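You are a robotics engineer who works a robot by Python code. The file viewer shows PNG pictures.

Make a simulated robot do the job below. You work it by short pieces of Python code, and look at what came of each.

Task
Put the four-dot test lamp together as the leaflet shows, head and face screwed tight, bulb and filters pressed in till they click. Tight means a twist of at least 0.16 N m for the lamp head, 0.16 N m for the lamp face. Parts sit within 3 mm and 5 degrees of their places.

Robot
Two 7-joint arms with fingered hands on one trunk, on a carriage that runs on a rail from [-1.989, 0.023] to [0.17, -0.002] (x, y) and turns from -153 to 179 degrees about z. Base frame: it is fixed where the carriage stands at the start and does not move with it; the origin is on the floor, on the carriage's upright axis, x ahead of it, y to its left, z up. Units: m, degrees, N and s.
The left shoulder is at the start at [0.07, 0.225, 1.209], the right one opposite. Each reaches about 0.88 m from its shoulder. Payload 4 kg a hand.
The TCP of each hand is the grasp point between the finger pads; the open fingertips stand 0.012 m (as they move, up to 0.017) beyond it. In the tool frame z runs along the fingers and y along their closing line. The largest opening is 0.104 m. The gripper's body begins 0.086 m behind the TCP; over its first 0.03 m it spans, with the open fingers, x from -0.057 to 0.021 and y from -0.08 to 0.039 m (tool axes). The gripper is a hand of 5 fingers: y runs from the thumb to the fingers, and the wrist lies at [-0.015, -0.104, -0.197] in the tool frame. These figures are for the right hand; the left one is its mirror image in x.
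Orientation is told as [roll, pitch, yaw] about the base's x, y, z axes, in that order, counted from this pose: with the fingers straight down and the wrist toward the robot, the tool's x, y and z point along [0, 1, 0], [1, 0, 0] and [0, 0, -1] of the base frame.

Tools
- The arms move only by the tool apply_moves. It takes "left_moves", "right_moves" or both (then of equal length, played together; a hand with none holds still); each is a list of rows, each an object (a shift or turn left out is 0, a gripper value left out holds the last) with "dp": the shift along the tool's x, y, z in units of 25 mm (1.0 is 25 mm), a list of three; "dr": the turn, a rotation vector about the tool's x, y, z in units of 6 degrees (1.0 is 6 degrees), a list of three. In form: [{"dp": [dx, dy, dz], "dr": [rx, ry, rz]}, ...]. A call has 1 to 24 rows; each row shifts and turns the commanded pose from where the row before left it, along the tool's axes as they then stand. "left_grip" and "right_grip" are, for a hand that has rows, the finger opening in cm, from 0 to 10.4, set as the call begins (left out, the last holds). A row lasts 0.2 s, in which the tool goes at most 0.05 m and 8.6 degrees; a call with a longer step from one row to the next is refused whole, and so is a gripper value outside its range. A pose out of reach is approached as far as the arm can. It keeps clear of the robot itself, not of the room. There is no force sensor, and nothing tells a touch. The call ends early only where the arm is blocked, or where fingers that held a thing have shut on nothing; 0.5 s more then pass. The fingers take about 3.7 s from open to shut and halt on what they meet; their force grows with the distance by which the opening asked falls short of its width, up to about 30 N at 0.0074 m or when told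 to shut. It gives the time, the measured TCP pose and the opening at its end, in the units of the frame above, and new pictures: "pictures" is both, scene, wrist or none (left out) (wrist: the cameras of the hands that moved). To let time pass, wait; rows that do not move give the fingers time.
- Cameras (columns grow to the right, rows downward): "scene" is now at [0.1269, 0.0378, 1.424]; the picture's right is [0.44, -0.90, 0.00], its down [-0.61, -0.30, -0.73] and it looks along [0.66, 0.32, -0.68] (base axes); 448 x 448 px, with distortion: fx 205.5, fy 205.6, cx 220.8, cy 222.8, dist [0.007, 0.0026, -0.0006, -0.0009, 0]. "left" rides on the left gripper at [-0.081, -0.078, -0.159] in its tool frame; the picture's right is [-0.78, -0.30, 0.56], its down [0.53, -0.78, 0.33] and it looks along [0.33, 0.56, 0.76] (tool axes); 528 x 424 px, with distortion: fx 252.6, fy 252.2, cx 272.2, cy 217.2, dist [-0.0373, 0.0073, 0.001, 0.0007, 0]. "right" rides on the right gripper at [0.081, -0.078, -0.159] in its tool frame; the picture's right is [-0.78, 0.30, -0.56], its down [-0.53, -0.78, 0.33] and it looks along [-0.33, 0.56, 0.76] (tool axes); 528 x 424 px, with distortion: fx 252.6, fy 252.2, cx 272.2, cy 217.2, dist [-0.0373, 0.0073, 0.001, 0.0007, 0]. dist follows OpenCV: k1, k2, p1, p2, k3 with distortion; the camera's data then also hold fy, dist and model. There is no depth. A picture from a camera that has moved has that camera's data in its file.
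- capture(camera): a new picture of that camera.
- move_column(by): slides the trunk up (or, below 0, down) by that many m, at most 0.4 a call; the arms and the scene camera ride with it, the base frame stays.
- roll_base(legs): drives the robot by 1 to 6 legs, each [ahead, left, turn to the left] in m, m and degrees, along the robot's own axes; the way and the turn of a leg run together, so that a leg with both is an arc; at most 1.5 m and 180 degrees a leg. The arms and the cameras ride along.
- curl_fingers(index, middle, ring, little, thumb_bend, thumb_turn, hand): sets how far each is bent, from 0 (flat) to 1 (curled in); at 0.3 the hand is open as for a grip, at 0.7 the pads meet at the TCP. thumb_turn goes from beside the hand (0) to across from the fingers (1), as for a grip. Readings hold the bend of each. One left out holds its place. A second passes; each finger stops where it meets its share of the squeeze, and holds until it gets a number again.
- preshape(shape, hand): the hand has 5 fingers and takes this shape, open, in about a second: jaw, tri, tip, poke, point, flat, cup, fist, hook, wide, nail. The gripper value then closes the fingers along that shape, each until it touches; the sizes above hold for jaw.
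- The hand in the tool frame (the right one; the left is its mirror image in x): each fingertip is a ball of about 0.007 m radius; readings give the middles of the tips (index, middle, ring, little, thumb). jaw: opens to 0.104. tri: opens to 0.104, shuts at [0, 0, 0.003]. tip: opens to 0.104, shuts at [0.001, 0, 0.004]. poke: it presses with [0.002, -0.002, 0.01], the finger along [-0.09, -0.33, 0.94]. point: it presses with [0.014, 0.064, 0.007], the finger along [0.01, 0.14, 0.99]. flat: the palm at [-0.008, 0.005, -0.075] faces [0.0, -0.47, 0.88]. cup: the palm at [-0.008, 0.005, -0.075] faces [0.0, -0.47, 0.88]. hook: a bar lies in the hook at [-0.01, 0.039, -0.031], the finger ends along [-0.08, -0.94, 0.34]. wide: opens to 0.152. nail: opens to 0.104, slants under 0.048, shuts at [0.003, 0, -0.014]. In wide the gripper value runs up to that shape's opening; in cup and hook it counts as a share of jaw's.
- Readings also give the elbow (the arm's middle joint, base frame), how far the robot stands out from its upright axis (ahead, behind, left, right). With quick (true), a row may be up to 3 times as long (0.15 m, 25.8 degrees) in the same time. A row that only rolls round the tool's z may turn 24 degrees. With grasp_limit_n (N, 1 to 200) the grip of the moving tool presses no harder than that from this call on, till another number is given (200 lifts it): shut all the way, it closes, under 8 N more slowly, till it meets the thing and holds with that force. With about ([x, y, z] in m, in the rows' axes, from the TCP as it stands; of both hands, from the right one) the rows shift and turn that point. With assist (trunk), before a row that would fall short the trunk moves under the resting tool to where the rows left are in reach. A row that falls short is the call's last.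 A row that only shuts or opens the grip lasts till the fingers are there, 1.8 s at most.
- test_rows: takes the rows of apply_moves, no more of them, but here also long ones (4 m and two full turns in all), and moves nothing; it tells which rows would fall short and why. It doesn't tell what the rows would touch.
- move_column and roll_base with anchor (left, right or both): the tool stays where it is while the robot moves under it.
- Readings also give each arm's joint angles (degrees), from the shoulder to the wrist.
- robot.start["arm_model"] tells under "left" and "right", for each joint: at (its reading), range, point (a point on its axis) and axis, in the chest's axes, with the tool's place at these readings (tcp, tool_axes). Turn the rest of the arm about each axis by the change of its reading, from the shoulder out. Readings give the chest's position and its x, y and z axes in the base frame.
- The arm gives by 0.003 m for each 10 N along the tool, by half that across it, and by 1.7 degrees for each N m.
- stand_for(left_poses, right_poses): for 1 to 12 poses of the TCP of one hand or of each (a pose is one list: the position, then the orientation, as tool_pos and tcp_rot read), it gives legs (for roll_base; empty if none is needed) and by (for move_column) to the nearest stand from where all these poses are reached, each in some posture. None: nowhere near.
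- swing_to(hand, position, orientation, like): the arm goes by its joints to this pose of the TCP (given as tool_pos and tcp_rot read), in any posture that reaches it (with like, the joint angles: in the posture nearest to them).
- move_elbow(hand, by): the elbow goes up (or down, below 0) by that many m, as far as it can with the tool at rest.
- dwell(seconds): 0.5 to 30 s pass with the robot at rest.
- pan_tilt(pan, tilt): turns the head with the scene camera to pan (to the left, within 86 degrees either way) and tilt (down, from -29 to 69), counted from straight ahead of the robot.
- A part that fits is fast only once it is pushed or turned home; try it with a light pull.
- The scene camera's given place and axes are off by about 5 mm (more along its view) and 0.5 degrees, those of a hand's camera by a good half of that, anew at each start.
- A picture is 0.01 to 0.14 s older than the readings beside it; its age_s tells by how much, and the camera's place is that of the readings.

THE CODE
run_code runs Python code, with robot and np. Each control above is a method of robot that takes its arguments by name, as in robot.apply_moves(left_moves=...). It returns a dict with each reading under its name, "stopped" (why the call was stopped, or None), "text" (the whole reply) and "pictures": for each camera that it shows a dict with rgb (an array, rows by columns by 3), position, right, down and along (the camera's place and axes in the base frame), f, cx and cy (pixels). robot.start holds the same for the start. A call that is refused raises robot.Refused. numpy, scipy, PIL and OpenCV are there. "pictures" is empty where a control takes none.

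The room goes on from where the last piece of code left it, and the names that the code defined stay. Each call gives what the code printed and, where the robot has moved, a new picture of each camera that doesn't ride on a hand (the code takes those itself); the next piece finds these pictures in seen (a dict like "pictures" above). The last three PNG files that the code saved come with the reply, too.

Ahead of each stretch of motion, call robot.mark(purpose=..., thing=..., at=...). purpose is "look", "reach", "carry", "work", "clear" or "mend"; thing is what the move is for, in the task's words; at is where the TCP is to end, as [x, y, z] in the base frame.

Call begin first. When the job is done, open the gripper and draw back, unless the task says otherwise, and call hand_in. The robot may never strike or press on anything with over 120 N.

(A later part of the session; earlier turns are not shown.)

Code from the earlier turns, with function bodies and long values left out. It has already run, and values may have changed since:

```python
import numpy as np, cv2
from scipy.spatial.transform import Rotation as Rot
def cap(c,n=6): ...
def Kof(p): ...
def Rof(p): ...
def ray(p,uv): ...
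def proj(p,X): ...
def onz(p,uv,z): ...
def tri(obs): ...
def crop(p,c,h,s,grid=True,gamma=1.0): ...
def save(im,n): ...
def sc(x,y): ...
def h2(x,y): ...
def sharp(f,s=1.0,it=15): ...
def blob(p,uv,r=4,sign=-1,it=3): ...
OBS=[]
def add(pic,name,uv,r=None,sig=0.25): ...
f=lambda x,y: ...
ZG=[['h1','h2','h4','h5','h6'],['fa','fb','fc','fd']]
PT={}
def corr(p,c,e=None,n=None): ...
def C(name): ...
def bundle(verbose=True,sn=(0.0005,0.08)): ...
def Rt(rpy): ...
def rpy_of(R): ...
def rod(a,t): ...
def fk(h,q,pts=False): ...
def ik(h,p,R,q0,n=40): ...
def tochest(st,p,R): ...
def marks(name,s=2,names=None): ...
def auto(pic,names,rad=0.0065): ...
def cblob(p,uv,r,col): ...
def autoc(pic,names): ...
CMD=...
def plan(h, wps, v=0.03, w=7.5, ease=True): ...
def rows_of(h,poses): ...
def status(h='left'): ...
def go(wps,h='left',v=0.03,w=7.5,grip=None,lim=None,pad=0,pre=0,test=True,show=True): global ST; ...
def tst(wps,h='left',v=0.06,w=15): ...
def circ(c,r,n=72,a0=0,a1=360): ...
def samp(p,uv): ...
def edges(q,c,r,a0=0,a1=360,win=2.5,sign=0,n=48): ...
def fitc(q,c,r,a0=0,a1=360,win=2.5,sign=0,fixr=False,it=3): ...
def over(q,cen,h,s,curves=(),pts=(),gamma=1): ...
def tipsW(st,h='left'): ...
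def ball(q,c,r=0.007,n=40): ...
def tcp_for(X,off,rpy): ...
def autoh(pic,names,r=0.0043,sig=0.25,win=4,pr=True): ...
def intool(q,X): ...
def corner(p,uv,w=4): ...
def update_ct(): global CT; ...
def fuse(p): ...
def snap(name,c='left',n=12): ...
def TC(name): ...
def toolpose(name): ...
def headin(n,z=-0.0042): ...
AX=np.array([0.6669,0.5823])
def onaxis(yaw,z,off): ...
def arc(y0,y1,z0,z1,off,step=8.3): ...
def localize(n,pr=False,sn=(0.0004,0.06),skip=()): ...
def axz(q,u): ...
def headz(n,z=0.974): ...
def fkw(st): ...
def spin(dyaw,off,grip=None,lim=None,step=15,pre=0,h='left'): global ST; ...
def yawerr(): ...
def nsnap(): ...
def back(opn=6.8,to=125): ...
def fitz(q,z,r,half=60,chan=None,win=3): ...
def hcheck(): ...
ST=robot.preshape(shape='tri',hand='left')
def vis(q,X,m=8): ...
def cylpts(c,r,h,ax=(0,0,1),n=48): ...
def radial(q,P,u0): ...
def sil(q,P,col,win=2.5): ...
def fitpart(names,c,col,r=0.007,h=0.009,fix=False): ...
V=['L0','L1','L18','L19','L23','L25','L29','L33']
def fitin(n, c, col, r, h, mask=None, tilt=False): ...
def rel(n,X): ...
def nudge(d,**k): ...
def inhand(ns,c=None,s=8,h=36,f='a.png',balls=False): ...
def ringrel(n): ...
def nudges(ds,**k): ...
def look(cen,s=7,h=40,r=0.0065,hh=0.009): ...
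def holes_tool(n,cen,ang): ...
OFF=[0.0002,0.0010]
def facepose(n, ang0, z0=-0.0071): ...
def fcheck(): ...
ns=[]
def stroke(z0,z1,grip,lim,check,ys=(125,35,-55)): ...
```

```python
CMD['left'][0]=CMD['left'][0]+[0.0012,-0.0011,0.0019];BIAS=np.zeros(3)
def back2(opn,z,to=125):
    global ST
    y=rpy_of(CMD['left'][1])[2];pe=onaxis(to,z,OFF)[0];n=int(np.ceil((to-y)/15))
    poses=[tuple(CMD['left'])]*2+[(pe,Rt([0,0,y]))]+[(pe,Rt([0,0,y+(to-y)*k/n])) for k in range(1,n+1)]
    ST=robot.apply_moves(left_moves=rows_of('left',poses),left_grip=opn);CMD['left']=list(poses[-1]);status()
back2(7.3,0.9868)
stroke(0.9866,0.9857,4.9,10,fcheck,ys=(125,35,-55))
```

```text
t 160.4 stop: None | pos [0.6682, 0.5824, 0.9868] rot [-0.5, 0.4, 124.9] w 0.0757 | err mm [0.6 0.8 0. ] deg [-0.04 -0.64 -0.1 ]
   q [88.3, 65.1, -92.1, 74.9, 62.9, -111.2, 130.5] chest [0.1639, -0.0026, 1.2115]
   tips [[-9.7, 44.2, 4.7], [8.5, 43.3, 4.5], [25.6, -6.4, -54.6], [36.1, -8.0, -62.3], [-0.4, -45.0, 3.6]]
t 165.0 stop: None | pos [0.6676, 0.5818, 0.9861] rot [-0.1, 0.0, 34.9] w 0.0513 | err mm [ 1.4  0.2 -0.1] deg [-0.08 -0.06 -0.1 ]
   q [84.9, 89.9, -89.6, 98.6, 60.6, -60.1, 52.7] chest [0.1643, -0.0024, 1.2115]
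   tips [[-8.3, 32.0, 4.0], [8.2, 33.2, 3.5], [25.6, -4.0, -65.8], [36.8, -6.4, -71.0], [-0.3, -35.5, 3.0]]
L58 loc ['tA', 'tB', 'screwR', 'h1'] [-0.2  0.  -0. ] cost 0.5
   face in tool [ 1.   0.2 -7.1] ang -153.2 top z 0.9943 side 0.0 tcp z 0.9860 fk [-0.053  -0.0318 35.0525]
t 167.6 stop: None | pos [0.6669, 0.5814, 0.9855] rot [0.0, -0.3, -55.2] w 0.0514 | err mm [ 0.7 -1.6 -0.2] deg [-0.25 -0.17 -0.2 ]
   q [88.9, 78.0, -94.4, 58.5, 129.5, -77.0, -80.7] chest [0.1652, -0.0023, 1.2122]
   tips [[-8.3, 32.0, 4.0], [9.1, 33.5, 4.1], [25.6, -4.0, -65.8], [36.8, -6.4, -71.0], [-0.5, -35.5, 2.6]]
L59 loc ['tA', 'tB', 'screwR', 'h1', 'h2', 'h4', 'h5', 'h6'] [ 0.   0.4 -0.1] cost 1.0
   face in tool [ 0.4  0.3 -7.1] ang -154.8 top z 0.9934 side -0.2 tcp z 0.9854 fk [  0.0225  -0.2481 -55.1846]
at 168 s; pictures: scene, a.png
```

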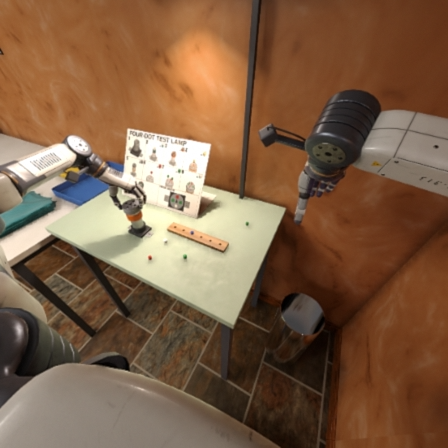

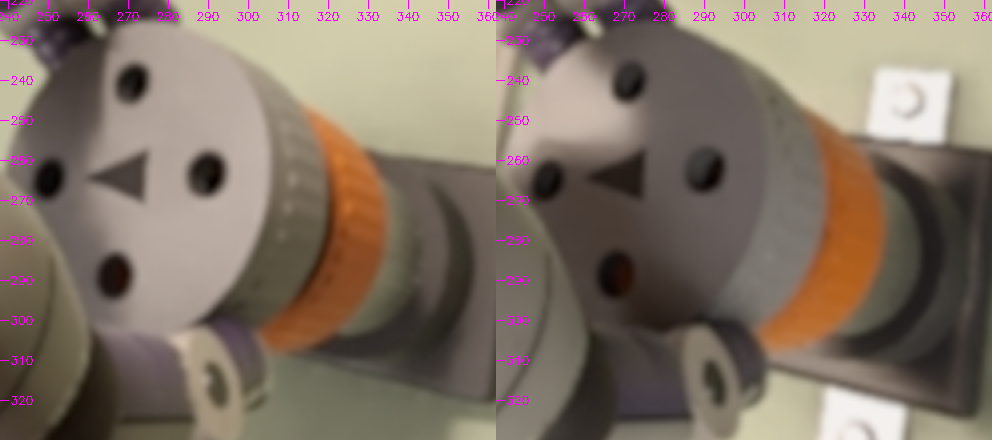

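```python
CMD['left'][0]=CMD['left'][0]+[0.0007,0,0]
back2(7.3,0.9857)
stroke(0.9856,0.9846,4.9,10,fcheck,ys=(125,35,-55))
```

```text
t 171.8 stop: None | pos [0.6664, 0.5806, 0.9869] rot [-0.3, 0.1, 125.3] w 0.0755 | err mm [-1.2 -1.   1.2] deg [ 0.09 -0.3   0.3 ]
   q [88.9, 64.9, -93.1, 74.8, 63.4, -111.4, 131.0] chest [0.1643, -0.0025, 1.2116]
   tips [[-8.3, 43.1, 3.0], [9.6, 43.9, 3.5], [24.7, -7.1, -55.7], [36.0, -8.2, -61.5], [0.2, -45.4, 3.6]]
t 175.7 stop: None | pos [0.6681, 0.5832, 0.9855] rot [0.1, -0.3, 35.2] w 0.0514 | err mm [1.9 1.6 0.4] deg [ 0.25 -0.19  0.2 ]
   q [85.8, 89.9, -90.5, 99.0, 60.0, -60.3, 53.3] chest [0.1643, -0.0025, 1.2099]
   tips [[-9.7, 32.2, 5.0], [8.9, 32.5, 3.9], [25.1, -4.0, -66.4], [37.2, -5.6, -69.8], [0.3, -35.1, 3.6]]
L60 loc ['tA', 'tB', 'screwR', 'h1'] [-0.2  0.3  0. ] cost 1.2
   face in tool [-0.3 -0.4 -7.1] ang -154.0 top z 0.9927 side -0.2 tcp z 0.9858 fk [ 0.1161 -0.3096 35.1794]
t 178.4 stop: None | pos [0.6676, 0.5832, 0.9864] rot [0.2, -0.2, -55.0] w 0.0516 | err mm [1.4 0.2 1.8] deg [-0.05 -0.28  0.  ]
   q [88.1, 78.1, -93.2, 58.9, 128.9, -76.6, -80.1] chest [0.1659, -0.001, 1.2124]
   tips [[-7.5, 32.3, 3.6], [9.8, 32.2, 4.0], [25.1, -4.0, -66.4], [37.2, -5.6, -69.8], [-2.7, -36.2, 2.9]]
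L61 loc ['tA', 'tB', 'screwR', 'h1', 'h2', 'h4', 'h5', 'h6'] [ 0.4 -0.1 -0. ] cost 2.5
   face in tool [-1.4 -1.2 -7.1] ang -157.8 top z 0.9923 side 0.3 tcp z 0.9862 fk [  0.2741  -0.1831 -54.81  ]
at 178 s; pictures: scene, a.png
```

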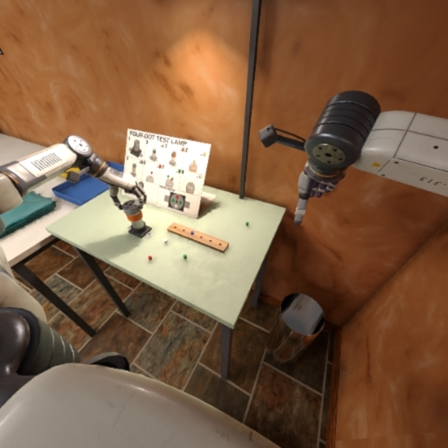

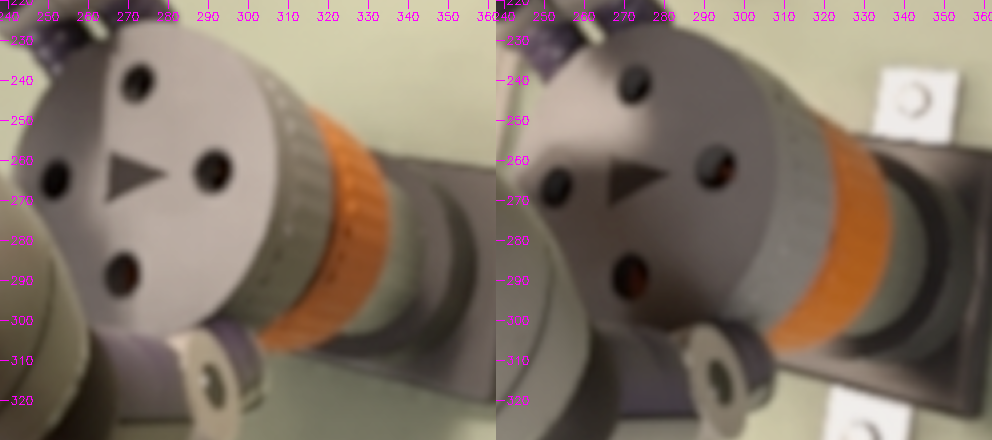

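```python
CMD['left'][0]=CMD['left'][0]+[0.0005,0,0.0008]
back2(7.3,0.9847)
stroke(0.9846,0.9838,4.9,11,fcheck,ys=(125,92,26,-15,-55))
```

```text
t 182.6 stop: None | pos [0.6664, 0.5792, 0.9853] rot [-0.2, 0.3, 125.3] w 0.0752 | err mm [-1.2 -2.4  0.6] deg [-0.13 -0.34  0.3 ]
   q [87.7, 65.0, -91.7, 75.0, 62.9, -111.6, 131.2] chest [0.164, -0.0012, 1.2119]
   tips [[-8.5, 43.7, 4.0], [8.5, 44.2, 4.4], [24.7, -7.0, -56.2], [36.1, -7.8, -61.6], [-0.2, -44.9, 2.9]]
t 185.3 stop: None | pos [0.6636, 0.582, 0.9847] rot [0.0, -0.1, 92.9] w 0.0508 | err mm [-3.5  0.7  0.2] deg [0.1 0.  0.9]
   q [87.5, 74.6, -91.9, 90.6, 54.2, -97.8, 107.9] chest [0.1637, -0.0015, 1.2118]
   tips [[-8.3, 33.3, 3.9], [9.3, 31.0, 3.5], [24.8, -4.8, -66.0], [36.7, -5.1, -71.0], [-2.2, -34.7, 3.0]]
L62 loc ['tA', 'tB', 'h1'] [0.3 0.  0.2] cost 2.0
   face in tool [-2.6  0.1 -7.1] ang -166.9 top z 0.9921 side 0.4 tcp z 0.9847 fk [-0.0102 -0.0429 92.9705]
RESISTANCE
at 185 s; pictures: scene, a.png
```

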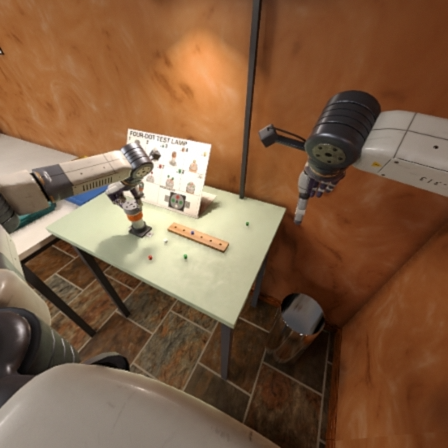

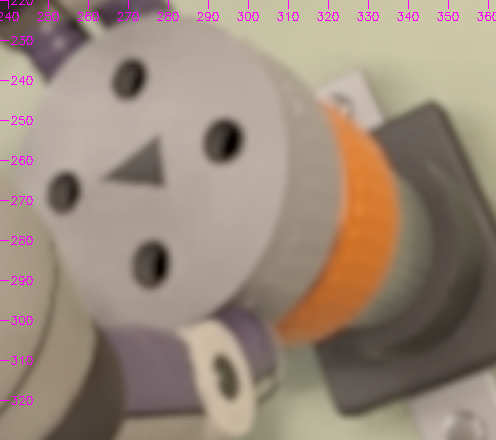

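```python
p,R=CMD['left']
go([(p+[0.0008,0,0],[0,0,82])],w=5,lim=13);n=fcheck()
for k in ['L61','L62',n]:
    c,a,_=facepose(k,-160);print(k,(rpy_of(toolpose(k)[1])[2]+90-a)%90)
save(np.hstack([crop(C(k),(300,275),(62,55),4,gamma=0.8) for k in ['L62',n]]),'a.png')
```

```text
t 186.2 stop: None | pos [0.6685, 0.5827, 0.9846] rot [-0.3, -0.1, 82.9] w 0.0512 | err mm [0.6 1.4 0.1] deg [ 0.06 -0.31  0.9 ]
   q [87.2, 77.5, -91.6, 93.9, 52.5, -92.1, 100.2] chest [0.1636, -0.0014, 1.2123]
   tips [[-9.0, 31.6, 3.9], [8.5, 33.6, 4.2], [24.8, -4.8, -66.0], [36.7, -5.1, -71.0], [0.1, -35.0, 2.6]]
L63 loc ['tA', 'tB', 'screwR', 'h1'] [-0.8 -0.4  0.1] cost 4.8
   face in tool [-0.1 -0.2 -7.1] ang -176.6 top z 0.9922 side -0.1 tcp z 0.9853 fk [-0.1756 -0.1291 82.9761]
L61 12.971236888342105
L62 79.84238315972868
L63 79.5439387825271
at 186 s; pictures: scene, a.png
```

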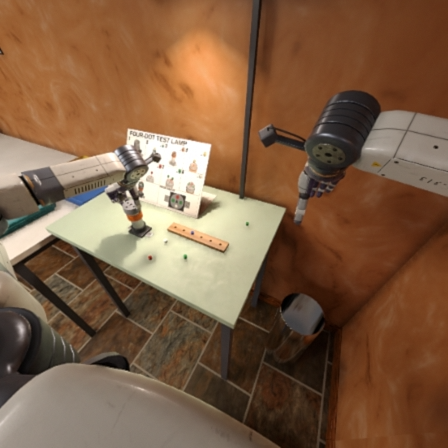

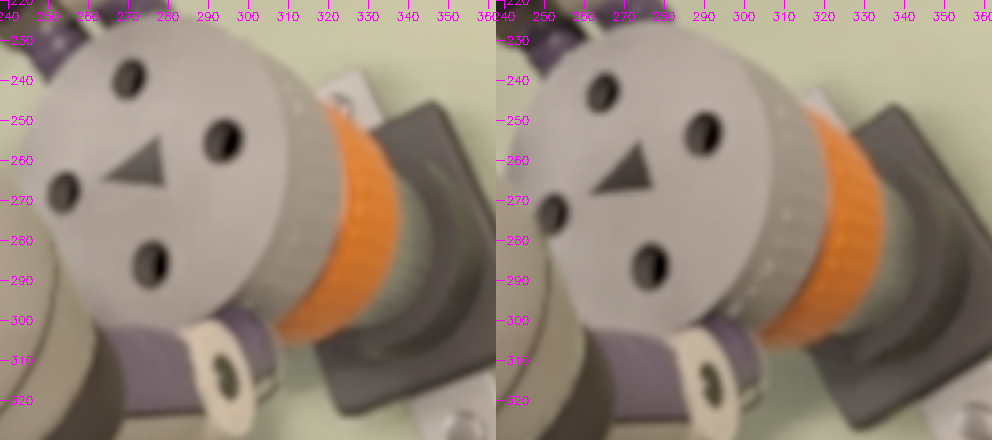

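```python
FZ=0.9922;ARW=169.6
HOLE={k:np.array([AX[0]+0.01745*np.cos(np.radians(ARW+d)),AX[1]+0.01745*np.sin(np.radians(ARW+d)),FZ]) for k,d in dict(kr=0,kg1=90,kw=180,kg2=270).items()}
PT.update({k:v.copy() for k,v in HOLE.items()})
autoh('L63',list(HOLE),r=0.00385)
p0=CMD['left'][0].copy()
robot.mark(purpose='clear',thing='lamp face',at=[p0[0],p0[1],1.016])
go([([p0[0],p0[1],1.016],[0,0,76])],grip=7.0,pre=3,v=0.016,lim=200)
n=nsnap();localize(n);autoh(n,list(HOLE),r=0.00385)
q=C(n);save(over(q,(300,275),55,6,[circ(v,0.00385,12) for v in HOLE.values()],[HOLE['kr']],gamma=0.8),'b.png')
PART=dict(red=np.array([0.5739,0.4515,0.8707]),g1=np.array([0.6316,0.3463,0.8707]),g2=np.array([0.8847,0.2152,0.8707]),wh=np.array([0.6616,0.4534,0.8707]))
YW=[0,0,-10]
g=tcp_for(PART['red'],[0.0005,0.0005,0.034],YW)
robot.mark(purpose='reach',thing='red filter',at=[g[0],g[1],0.877])
go([([0.60,0.49,1.01],[0,0,25]),(g+[0.002,0.003,0.02],YW),(g,YW)],grip=2.8,v=[0.02,0.02,0.01],w=8.5)
n=nsnap();localize(n);c=rel(n,PART['red']);print(c,fitin(n,c,'r',0.006,0.009))
save(marks(n),'a.png')
```

```text
L63 kr [0.1 0. ] 3.81 0.07
L63 kg1 [0.  0.1] 3.87 0.05
L63 kw [-0.   0.1] 3.82 0.07
L63 kg2 [0.1 0.1] 3.81 0.08
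t 188.4 stop: None | pos [0.6676, 0.5807, 1.0194] rot [-0.2, 0.1, 76.1] w 0.0715 | err mm [-0.3 -0.6  3.4] deg [-0.15 -0.17  0.1 ]
   q [89.6, 79.8, -89.0, 96.2, 53.0, -91.7, 91.8] chest [0.1644, -0.0015, 1.2119]
   tips [[-9.2, 41.9, 4.0], [8.7, 42.9, 4.2], [25.0, -7.5, -54.5], [36.4, -8.0, -62.5], [0.0, -43.0, 3.8]]
L64 loc ['tA', 'tB', 'screwR', 'h1'] [-0.3 -0.1 -0. ] cost 1.1
L64 kr [-0.5  0.7] 3.75 0.08
L64 kg1 [-0.2  0.5] 3.79 0.01
L64 kw [-0.1  0.8] 3.71 0.01
L64 kg2 [-0.5  0.9] 3.69 0.08
t 191.5 stop: None | pos [0.5742, 0.4505, 0.9058] rot [-0.2, -0.4, -9.9] w 0.027 | err mm [ 0.9 -0.6  1.1] deg [-0.27 -0.36  0.1 ]
   q [83.8, 102.1, -105.5, 119.0, 71.4, -33.8, 14.3] chest [0.1651, -0.0025, 1.2108]
   tips [[-9.4, 20.6, 4.1], [9.2, 21.1, 4.7], [25.0, -7.5, -54.5], [37.1, -8.2, -60.8], [-0.9, -21.8, 2.3]]
L65 loc ['h2', 'h4', 'h5', 'h6'] [-0.4  0.1 -0.6] cost 2.9
[ 0.0008 -0.0004  0.0348] (array([ 0.0008, -0.0005,  0.0348]), array([0., 0.]), np.float64(0.12445031538853346))
at 192 s; pictures: scene, b.png, a.png
```

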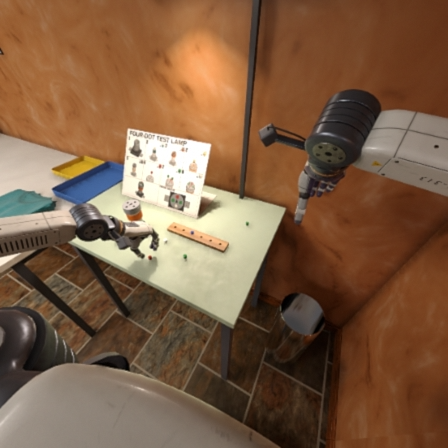

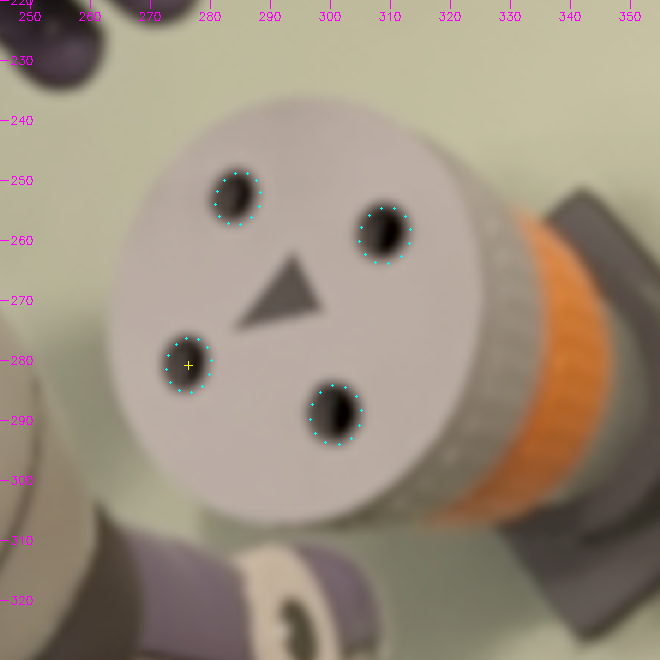

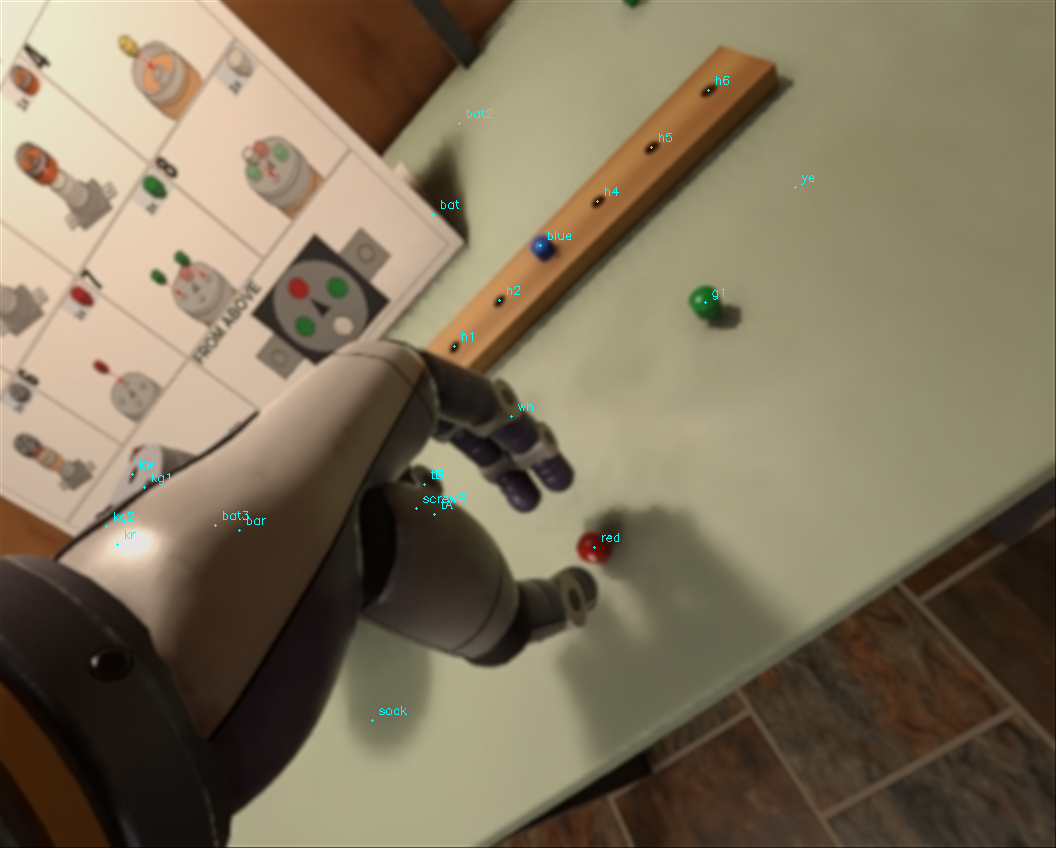

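```python
GO=np.array([0.0004,0.0005,0.0064])
CK=dict(red='r',g1='g',g2='g',wh='w')
def descend(k,n):
    c=rel(n,PART[k]);c,_,e=fitin(n,c,CK[k],0.0061,0.009);print('seen',c,e)
    nudge(c-GO,v=0.01,grip=2.4)
    n=nsnap();localize(n);c=rel(n,PART[k]);c2,_,e=fitin(n,c,CK[k],0.0061,0.009);print('pred',c,'seen',c2,e)
    inhand([n],c2,s=9,balls=True);return n,c2
npre,cpre=descend('red',n)
```

```text
seen [ 0.0008 -0.0006  0.0348] 0.20486633835789014
t 192.6 stop: None | pos [0.5736, 0.4515, 0.8796] rot [-0.1, -0.4, -9.9] w 0.0225 | err mm [ 1.3 -0.2  3.3] deg [-0.17 -0.38  0.1 ]
   q [81.7, 100.4, -108.5, 117.2, 67.2, -29.1, 17.3] chest [0.165, -0.0026, 1.2106]
   tips [[-7.4, 19.0, 4.6], [8.4, 18.8, 3.9], [25.0, -7.5, -54.5], [35.4, -6.9, -62.6], [0.1, -18.8, 3.6]]
L66 loc ['h2', 'h4', 'h5', 'h6'] [-0.3  0.1 -0.2] cost 1.2
pred [0.0001 0.0008 0.0083] seen [0.     0.0008 0.0083] 0.2080006643385479
at 193 s; pictures: scene, a.png
```

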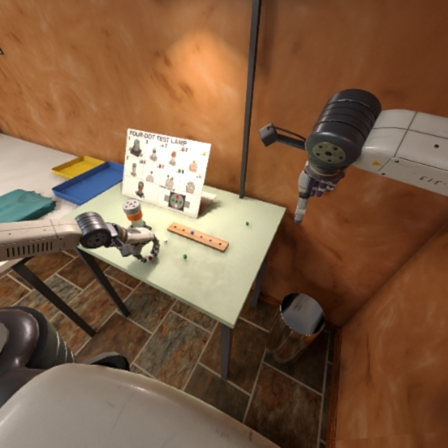

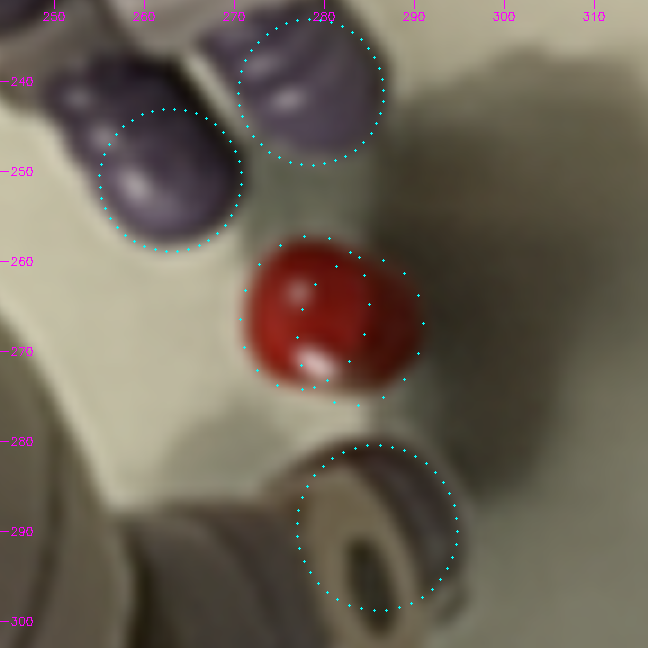

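```python
d=cpre-GO;d[2]+=0.0002
nudge(d,v=0.003,grip=0,lim=7,pad=5)
n=nsnap();localize(n);c=rel(n,PART['red']);print(c);ngr=n
inhand([npre,n],np.array([0.0004,0.0005,c[2]]),s=9)
```

```text
t 194.3 stop: None | pos [0.5737, 0.4512, 0.8761] rot [-0.2, -0.4, -9.9] w 0.004 | err mm [ 1.1 -0.1  1.9] deg [-0.27 -0.36  0.1 ]
   q [81.5, 100.0, -108.9, 117.1, 66.3, -28.7, 18.2] chest [0.165, -0.0027, 1.2106]
   tips [[-8.1, 8.2, 3.7], [9.0, 8.7, 4.2], [24.9, -7.0, -60.1], [35.8, -6.8, -67.0], [-0.4, -11.2, 2.7]]
L67 loc ['h2', 'h4', 'h5', 'h6'] [-0.1  0.   0.1] cost 0.2
[0.0008 0.0005 0.0055]
at 194 s; pictures: scene, a.png
```

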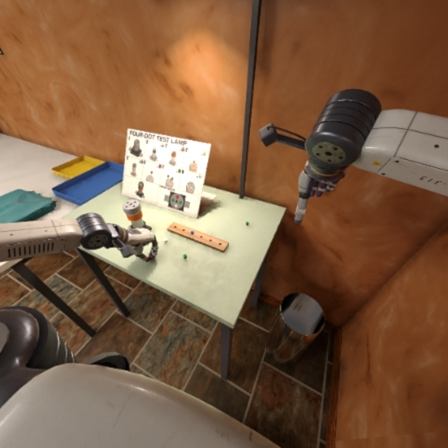

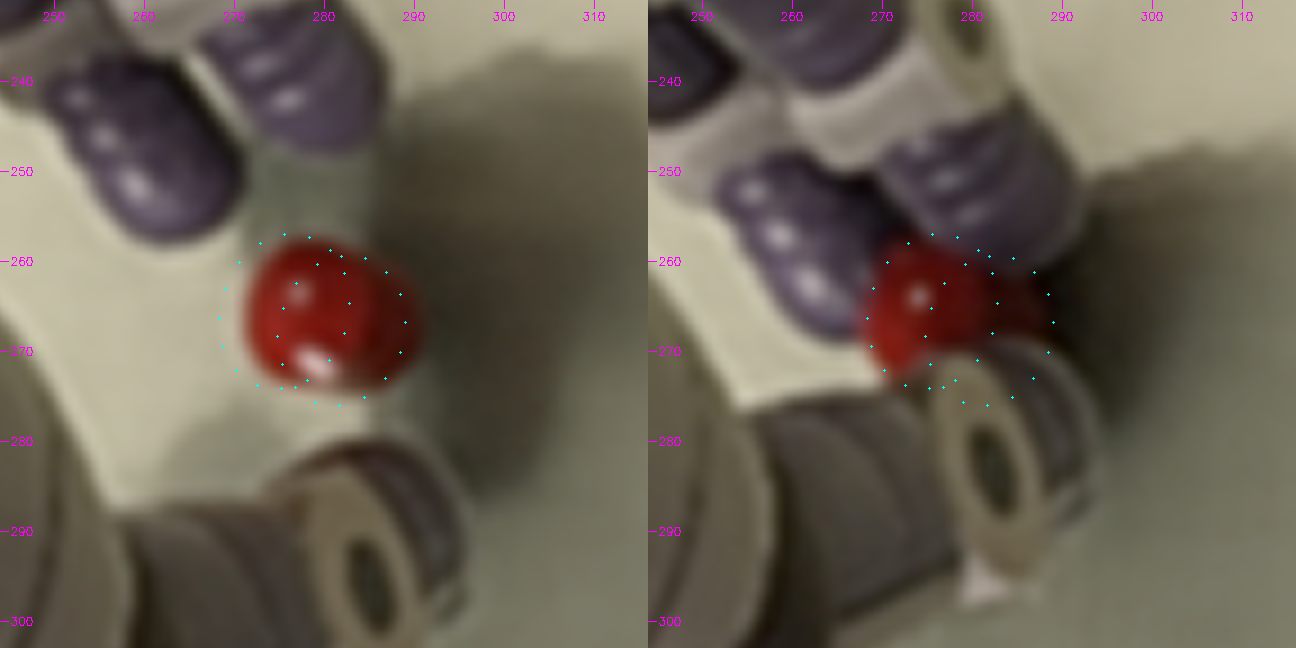

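```python
def carry(hk,thing,via):
    p0=CMD['left'][0].copy();g=tcp_for(PT[hk],[0.001,0.002,0.040],YW)
    robot.mark(purpose='carry',thing=thing,at=[g[0],g[1],FZ+0.011])
    go([(p0+[0,0,0.016],YW)]+[(v,YW) for v in via]+[(g+[-0.003,-0.014,0.004],YW),(g,YW)],v=[0.008]+[0.033]*len(via)+[0.028,0.008])
    n=nsnap();localize(n)
    q=C(n);save(over(q,(298,272),48,8,[circ(PT[k],0.00385,12) for k in HOLE],[PT[hk]],gamma=0.8),'b.png');return n
CMD['left'][0]=CMD['left'][0]+[0.0006,0,0.0018]
n=carry('kr','red filter',[[0.595,0.485,0.995]])
inhand([ngr,n],np.array([0.001,0.0004,0.0055]),s=9)
```

```text
t 197.3 stop: None | pos [0.6451, 0.5839, 1.0312] rot [0.0, -0.1, -9.9] w 0.004 | err mm [-2.5 -0.9 -1. ] deg [-0.02 -0.1   0.1 ]
   q [92.2, 94.2, -89.0, 88.3, 100.9, -57.6, -18.8] chest [0.1634, -0.0024, 1.2121]
   tips [[-7.8, 6.6, 4.2], [9.0, 8.7, 4.2], [24.0, -3.6, -64.5], [36.2, -5.2, -71.1], [0.4, -11.5, 2.9]]
L68 loc ['tA', 'tB', 'screwR', 'h1', 'h2', 'h4', 'h5', 'h6'] [ 0.3  0.3 -0.1] cost 1.7
at 197 s; pictures: scene, b.png, a.png
```

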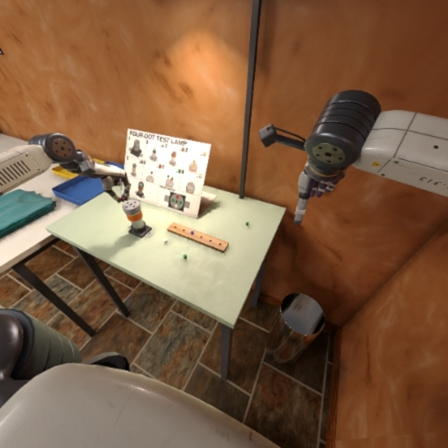

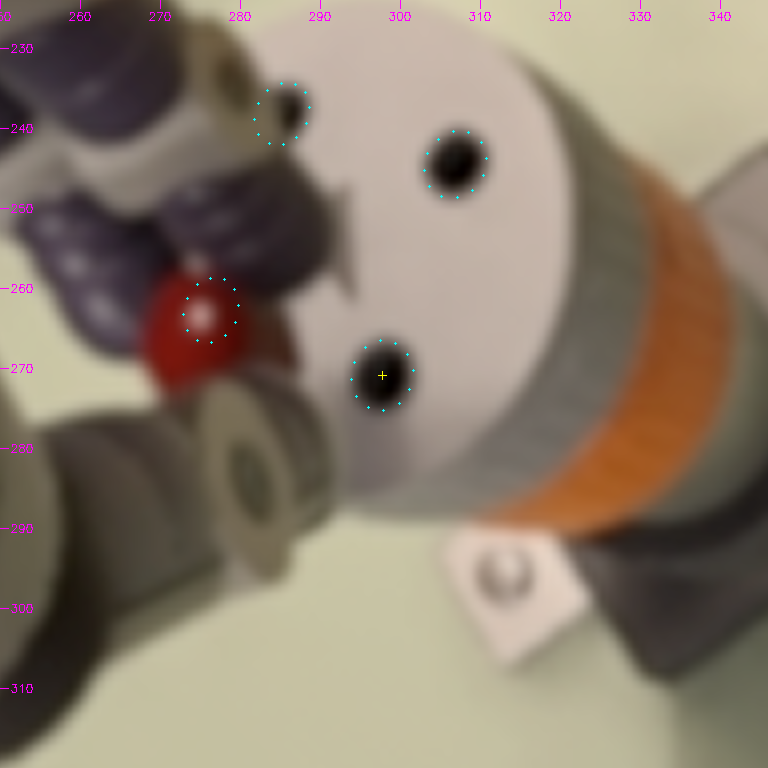

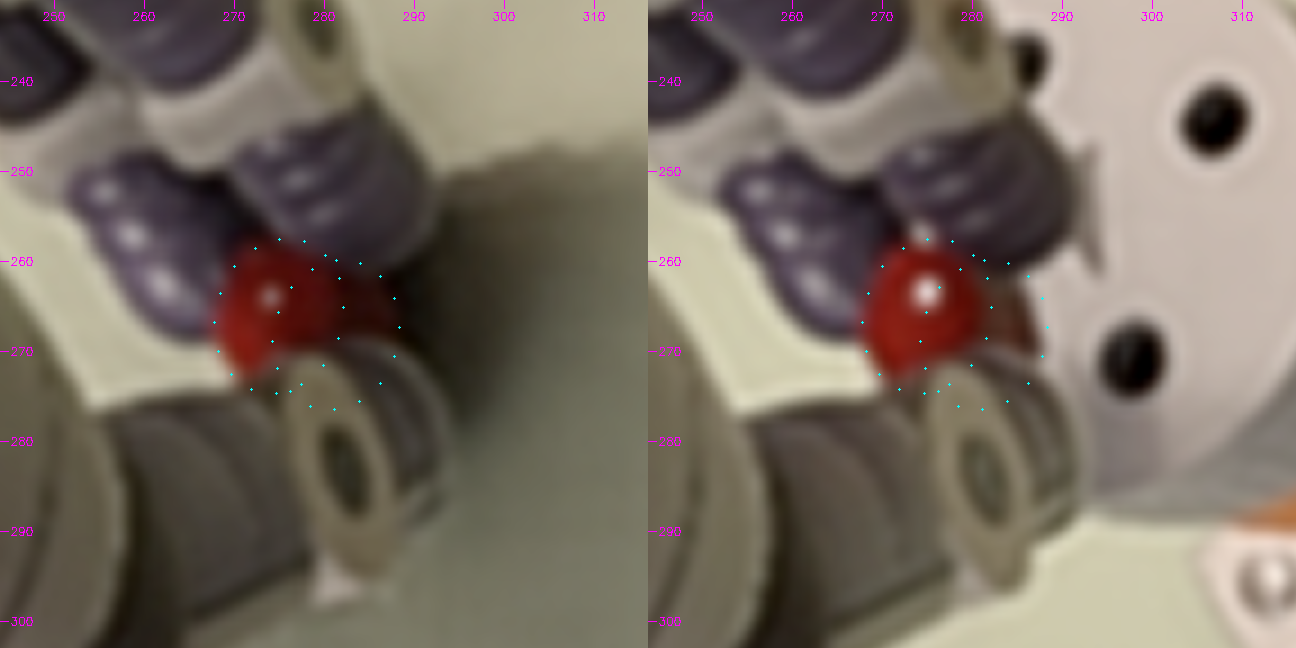

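```python
autoh(n,['kr','kg1'],r=0.00385);ZG.append(list(HOLE))
OBS[:]=[o for o in OBS if not(o[0] in ['L15','L16','L20','L51','L52'])]
bundle(list(HOLE)+['h1','bar'],sn=(0.0004,0.06))
print(np.mean([PT[k] for k in HOLE],0))
def holerel(n,k,tgt=None):
    t=TC(n);c0=rel(n,PT[k]);c,r,e=fitc(t,c0,0.0038,sign=1);print('  ',k,'pred',(c0*1000).round(1),'seen',(c*1000).round(1),round(r*1000,2),round(e,2))
    return c if tgt is None else c+rel(n,PT[tgt])-c0
c=holerel(n,'kr')
BO=np.array([0.0013,0.0005,0.0195])
nudge(c-BO,v=0.007)
n=nsnap();localize(n);c=holerel(n,'kg1','kr');print(c)
q=C(n);save(over(q,(290,268),40,9,[circ(PT[k],0.00385,12) for k in HOLE],gamma=0.8),'b.png')
```

```text
L68 kr [-0.1 -0.1] 3.62 0.02
L68 kg1 [ 0.  -0.1] 3.55 0.01
cost 121.15700603810038 781
scene [-1.4 -0.7 -8.8] [-0.58  0.17  0.09] +- [1.9 2.7 2.1] [0.19 0.15 0.13]
left [ 0.9 -0.8  2.9] [0.08 0.26 0.04] +- [1.3 0.8 1.8] [0.04 0.05 0.04]
right [ 2.9  2.2 -0.2] [ 0.16 -0.14 -0.05] +- [1.6 1.4 2. ] [0.16 0.15 0.13]
bar [0.6669 0.5823 0.9434] [0.3 0.6 2.5]
h1 [0.7353 0.4617 0.8752] [0.1 0.2 2.3]
kg1 [0.6636 0.5654 0.9926] [0.2 0.2 2.4]
kg2 [0.6697 0.5999 0.9926] [0.3 0.3 2.4]
kr [0.6495 0.5857 0.9926] [0.2 0.3 2.4]
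kw [0.6839 0.5796 0.9926] [0.2 0.3 2.4]
outlier L0 screwR [ 0.2586 -0.7485]
outlier L1 screwR [-0.0743 -0.8755]
[0.6667 0.5826 0.9926]
   kr pred [ 1.6  3.6 39.6] seen [ 1.5  3.6 39.6] 3.62 0.01
t 198.4 stop: None | pos [0.6488, 0.5845, 1.0114] rot [0.0, -0.1, -9.9] w 0.0036 | err mm [-1.9  0.  -0.7] deg [-0.02 -0.1   0.1 ]
   q [90.2, 93.8, -90.7, 87.8, 101.6, -54.0, -19.7] chest [0.1632, -0.0025, 1.2121]
   tips [[-8.1, 5.5, 3.9], [9.0, 8.7, 4.2], [24.0, -3.6, -64.5], [36.2, -5.2, -71.1], [0.4, -11.5, 2.9]]
L69 loc ['tA', 'tB', 'screwR', 'h1', 'h2', 'h4', 'h5'] [-0.4  0.2 -0. ] cost 1.4
   kg1 pred [-16.6  18.   18.6] seen [-16.7  18.2  18.6] 3.61 0.01
[0.0009 0.0008 0.0186]
at 198 s; pictures: scene, b.png
```

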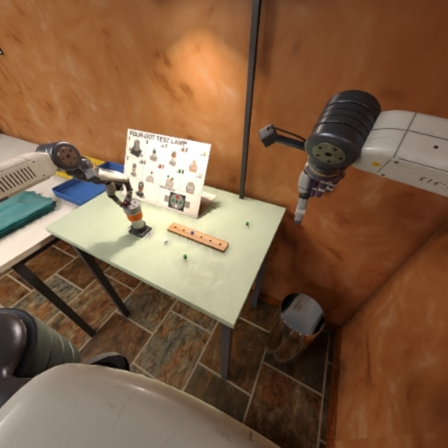

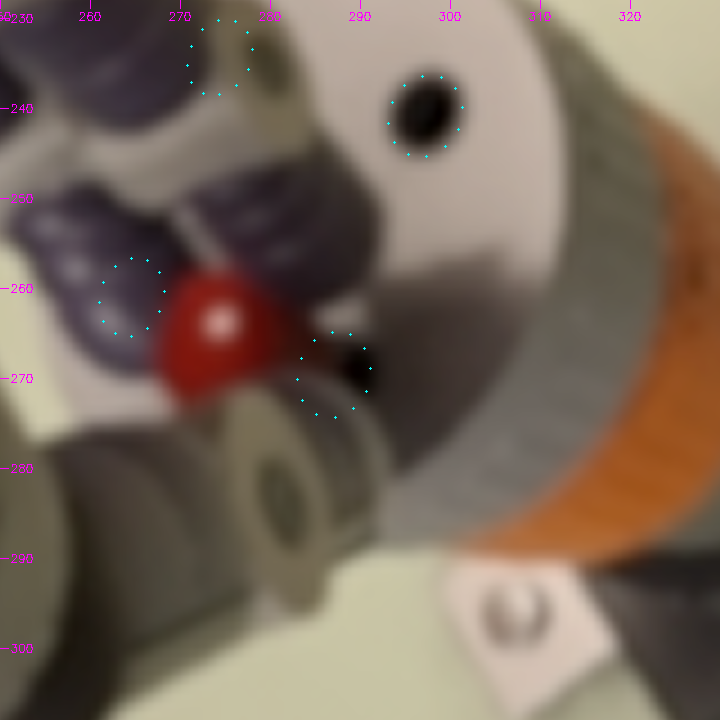

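```python
nudges([[-0.0008,0.0003,0.0008],[-0.0008,0.0003,0.006]],v=0.002)
n0=n;n=nsnap();localize(n);c=holerel(n,'kg1','kr');print(c)
inhand([n0,n],np.array([0.0015,0.0004,0.0055]),s=9)
```

```text
t 199.5 stop: None | pos [0.6482, 0.583, 1.0052] rot [0.0, -0.1, -9.9] w 0.0036 | err mm [-2.6 -0.6 -0.9] deg [-0.02 -0.1   0.1 ]
   q [89.5, 93.7, -91.1, 88.0, 101.7, -52.9, -19.7] chest [0.1632, -0.0025, 1.2121]
   tips [[-8.1, 5.5, 3.9], [9.0, 8.7, 4.2], [24.0, -3.6, -64.5], [36.2, -5.2, -71.1], [0.4, -11.5, 2.9]]
L70 loc ['tA', 'tB', 'screwR', 'h1', 'h2', 'h4', 'h5'] [0.  0.1 0. ] cost 0.3
   kg1 pred [-15.7  17.4  12.6] seen [-15.7  17.4  12.6] 3.59 0.01
[0.0019 0.     0.0126]
at 200 s; pictures: scene, a.png
```

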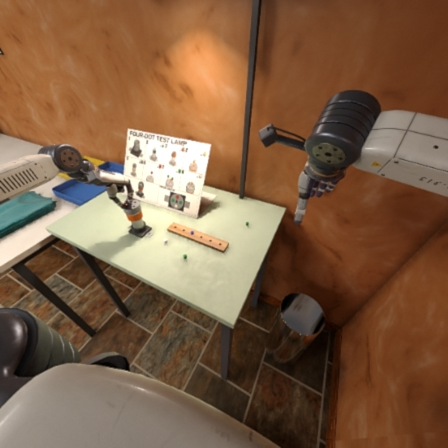

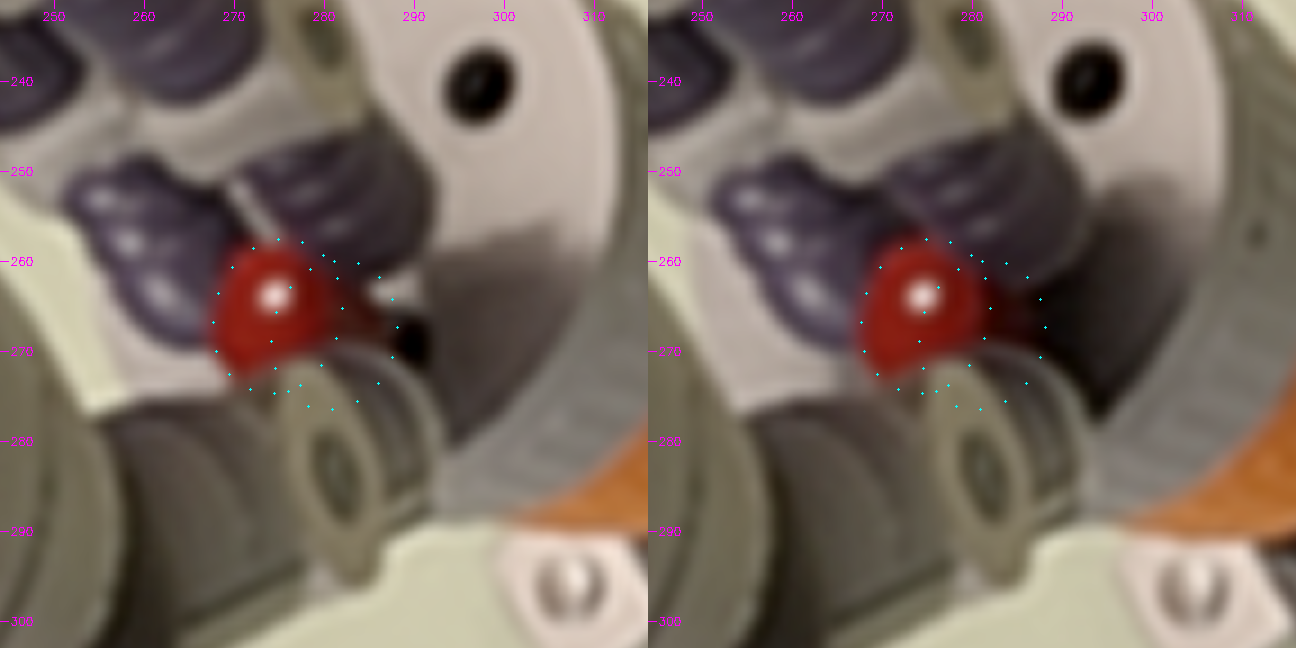

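```python
robot.mark(purpose='work',thing='red filter',at=(CMD['left'][0]-[0,0,0.003]).tolist())
nudge([0,0,0.0055],v=0.0015)
n0=n;n=nsnap();localize(n);c=holerel(n,'kg1','kr');print(c)
inhand([n0,n],np.array([0.0015,0.0004,0.0055]),s=9)
x,e=fitpart(['L2','L3','L4','L5','L7','L18','L19','L33','L65','L66'],PT['blue'],'w');print('blue',x,e,PT['h2'])
x,e=fitpart(V+['L65','L66'],PART['red'],'w');print('red',x,e)
x,e=fitpart(V+['L65','L66'],PART['g1'],'w');print('g1',x,e)
```

```text
t 200.6 stop: None | pos [0.6502, 0.5835, 1.0029] rot [0.2, -0.3, -9.9] w 0.0036 | err mm [-0.6 -0.1  2.3] deg [ 0.15 -0.33  0.1 ]
   q [89.2, 93.7, -91.3, 88.0, 101.8, -52.1, -19.9] chest [0.1642, -0.0021, 1.2119]
   tips [[-8.1, 5.5, 3.9], [9.0, 8.7, 4.2], [24.0, -3.6, -64.5], [36.2, -5.2, -71.1], [0.4, -11.5, 2.9]]
L71 loc ['tA', 'tB', 'screwR', 'h1', 'h2', 'h4', 'h5'] [-0.1 -0.4 -0. ] cost 1.4
   kg1 pred [-15.7  16.9  10.5] seen [-15.6  17.2  10.5] 3.57 0.01
[ 0.0021 -0.0002  0.0105]
blue [0.7344 0.382  0.8798 0.0062 0.0077] 0.21011877115952693 [0.735  0.4217 0.8752]
red [0.5738 0.4516 0.8714 0.0059 0.0087] 0.10544748340176313
g1 [0.6314 0.3463 0.8708 0.006  0.0097] 0.17167280560141795
at 201 s; pictures: scene, a.png
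```

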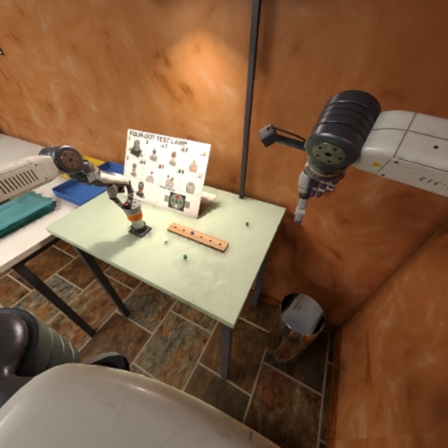

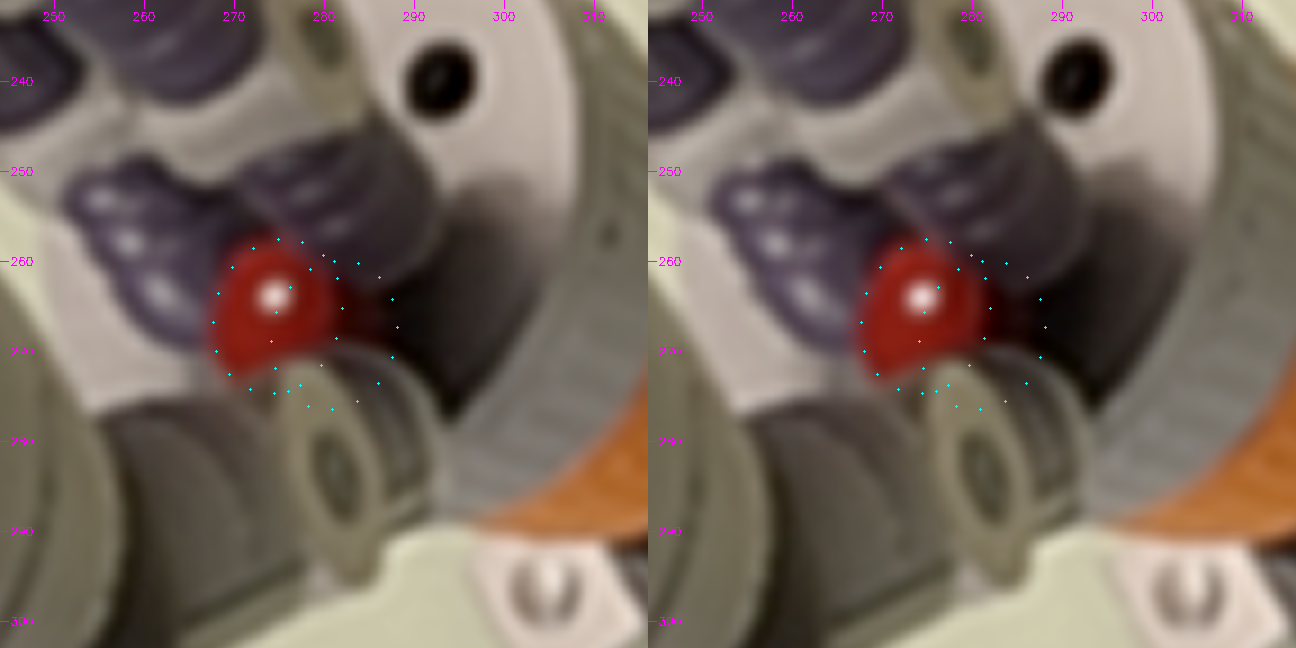

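```python
def fview(n,k,s=7,h=38):
    q=dict(C(n));q['rgb']=sharp(q['rgbf'],0.9,8).astype(np.uint8)
    return over(q,(286,272),h,s,[cylpts(PT[k]+[0,0,0.0046],0.0061,0.009,n=12)],gamma=0.7)
def flook(k):
    n=nsnap();localize(n);print('   hole in tool',(rel(n,PT[k])*1000).round(1),'lag mm',round((toolpose(n)[0][2]-CMD['left'][0][2])*1000,1));return n
nudges([[0,0,-0.0035],[0.0005,0,-0.0145],[0.0012,0.007,-0.017],[0.002,0.0135,-0.0155]],v=[0.0012,0.006,0.008,0.008],grip=1.3,lim=200)
n=flook('kr');save(fview(n,'kr'),'a.png')
```

```text
t 202.5 stop: None | pos [0.6639, 0.5836, 1.0151] rot [0.2, -0.1, -9.7] w 0.0121 | err mm [-0.6  0.3 -1. ] deg [ 0.18 -0.13  0.3 ]
   q [89.6, 91.3, -89.5, 85.5, 101.4, -54.6, -19.3] chest [0.1645, -0.0017, 1.2118]
   tips [[-8.4, 14.2, 4.0], [8.3, 12.9, 3.9], [25.0, -7.3, -55.4], [36.2, -7.6, -62.0], [1.0, -15.4, 3.2]]
L72 loc ['tA', 'tB', 'screwR', 'h1', 'h2', 'h4', 'h5'] [-0.3  0.3  0.1] cost 1.8
   hole in tool [ -0.3 -14.3  23. ] lag mm -0.5
at 203 s; pictures: scene, a.png
```

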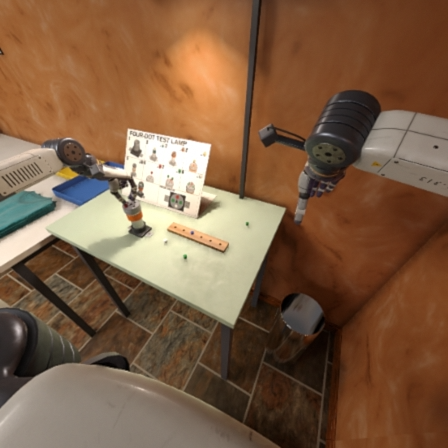

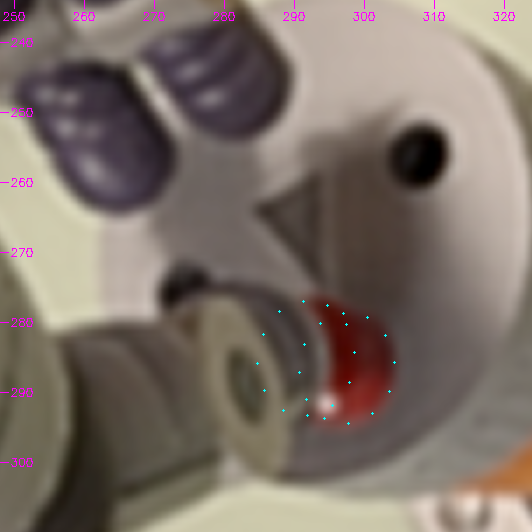

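```python
nudge([-0.0003,0,0.010],v=0.002)
n1=flook('kr')
c=rel(n1,PT['kr']);lag=toolpose(n1)[0][2]-CMD['left'][0][2]
dx=c[0]-0.0005;dy=c[1]-0.0003
up=-(lag+0.0005)
nudges([[0,0,up-0.003],[dx/2,dy/2,up-0.004],[dx,dy,up-0.002],[dx,dy,up+c[2]-0.0115]],v=[0.006,0.008,0.008,0.004])
n2=flook('kr')
go([],pad=1,grip=0,lim=2)
n3=flook('kr')
save(np.hstack([fview(k,'kr',6,34) for k in (n1,n2,n3)]),'a.png')
```

```text
t 204.2 stop: None | pos [0.6627, 0.581, 1.014] rot [0.3, -0.3, -9.8] w 0.0139 | err mm [-1.7 -2.   7.9] deg [ 0.24 -0.35  0.2 ]
   q [89.1, 91.3, -89.6, 85.5, 101.5, -53.8, -19.4] chest [0.163, -0.0024, 1.2125]
   tips [[-8.4, 14.2, 4.0], [8.3, 12.9, 3.9], [25.0, -7.3, -55.4], [36.2, -7.6, -62.0], [1.1, -13.9, 1.6]]
L73 loc ['tA', 'tB', 'h1', 'h2', 'h4', 'h5'] [ 0.1  0.4 -0.3] cost 2.0
   hole in tool [  0.7 -13.2  21. ] lag mm 7.6
t 206.0 stop: None | pos [0.6501, 0.5838, 1.004] rot [0.2, -0.1, -10.0] w 0.0133 | err mm [-1.1 -1.7 -0.7] deg [ 0.18 -0.13  0.  ]
   q [87.8, 93.4, -89.8, 87.5, 102.0, -52.6, -20.0] chest [0.1636, -0.001, 1.2125]
   tips [[-8.4, 14.2, 4.0], [8.3, 12.9, 3.9], [25.0, -7.3, -55.4], [36.2, -7.6, -62.0], [-0.3, -15.4, 3.2]]
L74 loc ['tA', 'tB', 'screwR', 'h1', 'h2', 'h4', 'h5'] [0.5 0.3 0.1] cost 2.4
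   hole in tool [ 1.3 -1.5 11.8] lag mm -0.3
t 207.2 stop: None | pos [0.6504, 0.5837, 1.0038] rot [0.2, -0.1, -10.0] w 0.0065 | err mm [-0.8 -1.8 -0.9] deg [ 0.18 -0.13  0.  ]
   q [87.8, 93.3, -89.8, 87.5, 102.0, -52.5, -20.0] chest [0.1638, -0.001, 1.2125]
   tips [[-9.3, 6.0, 4.5], [8.6, 8.2, 3.9], [24.8, -6.8, -57.8], [35.8, -7.8, -64.3], [-0.3, -13.3, 3.5]]
L75 loc ['tA', 'tB', 'screwR', 'h1', 'h2', 'h4', 'h5'] [0.5 0.4 0.1] cost 2.4
   hole in tool [ 1.3 -1.8 11.5] lag mm -0.5
at 207 s; pictures: scene, a.png
```

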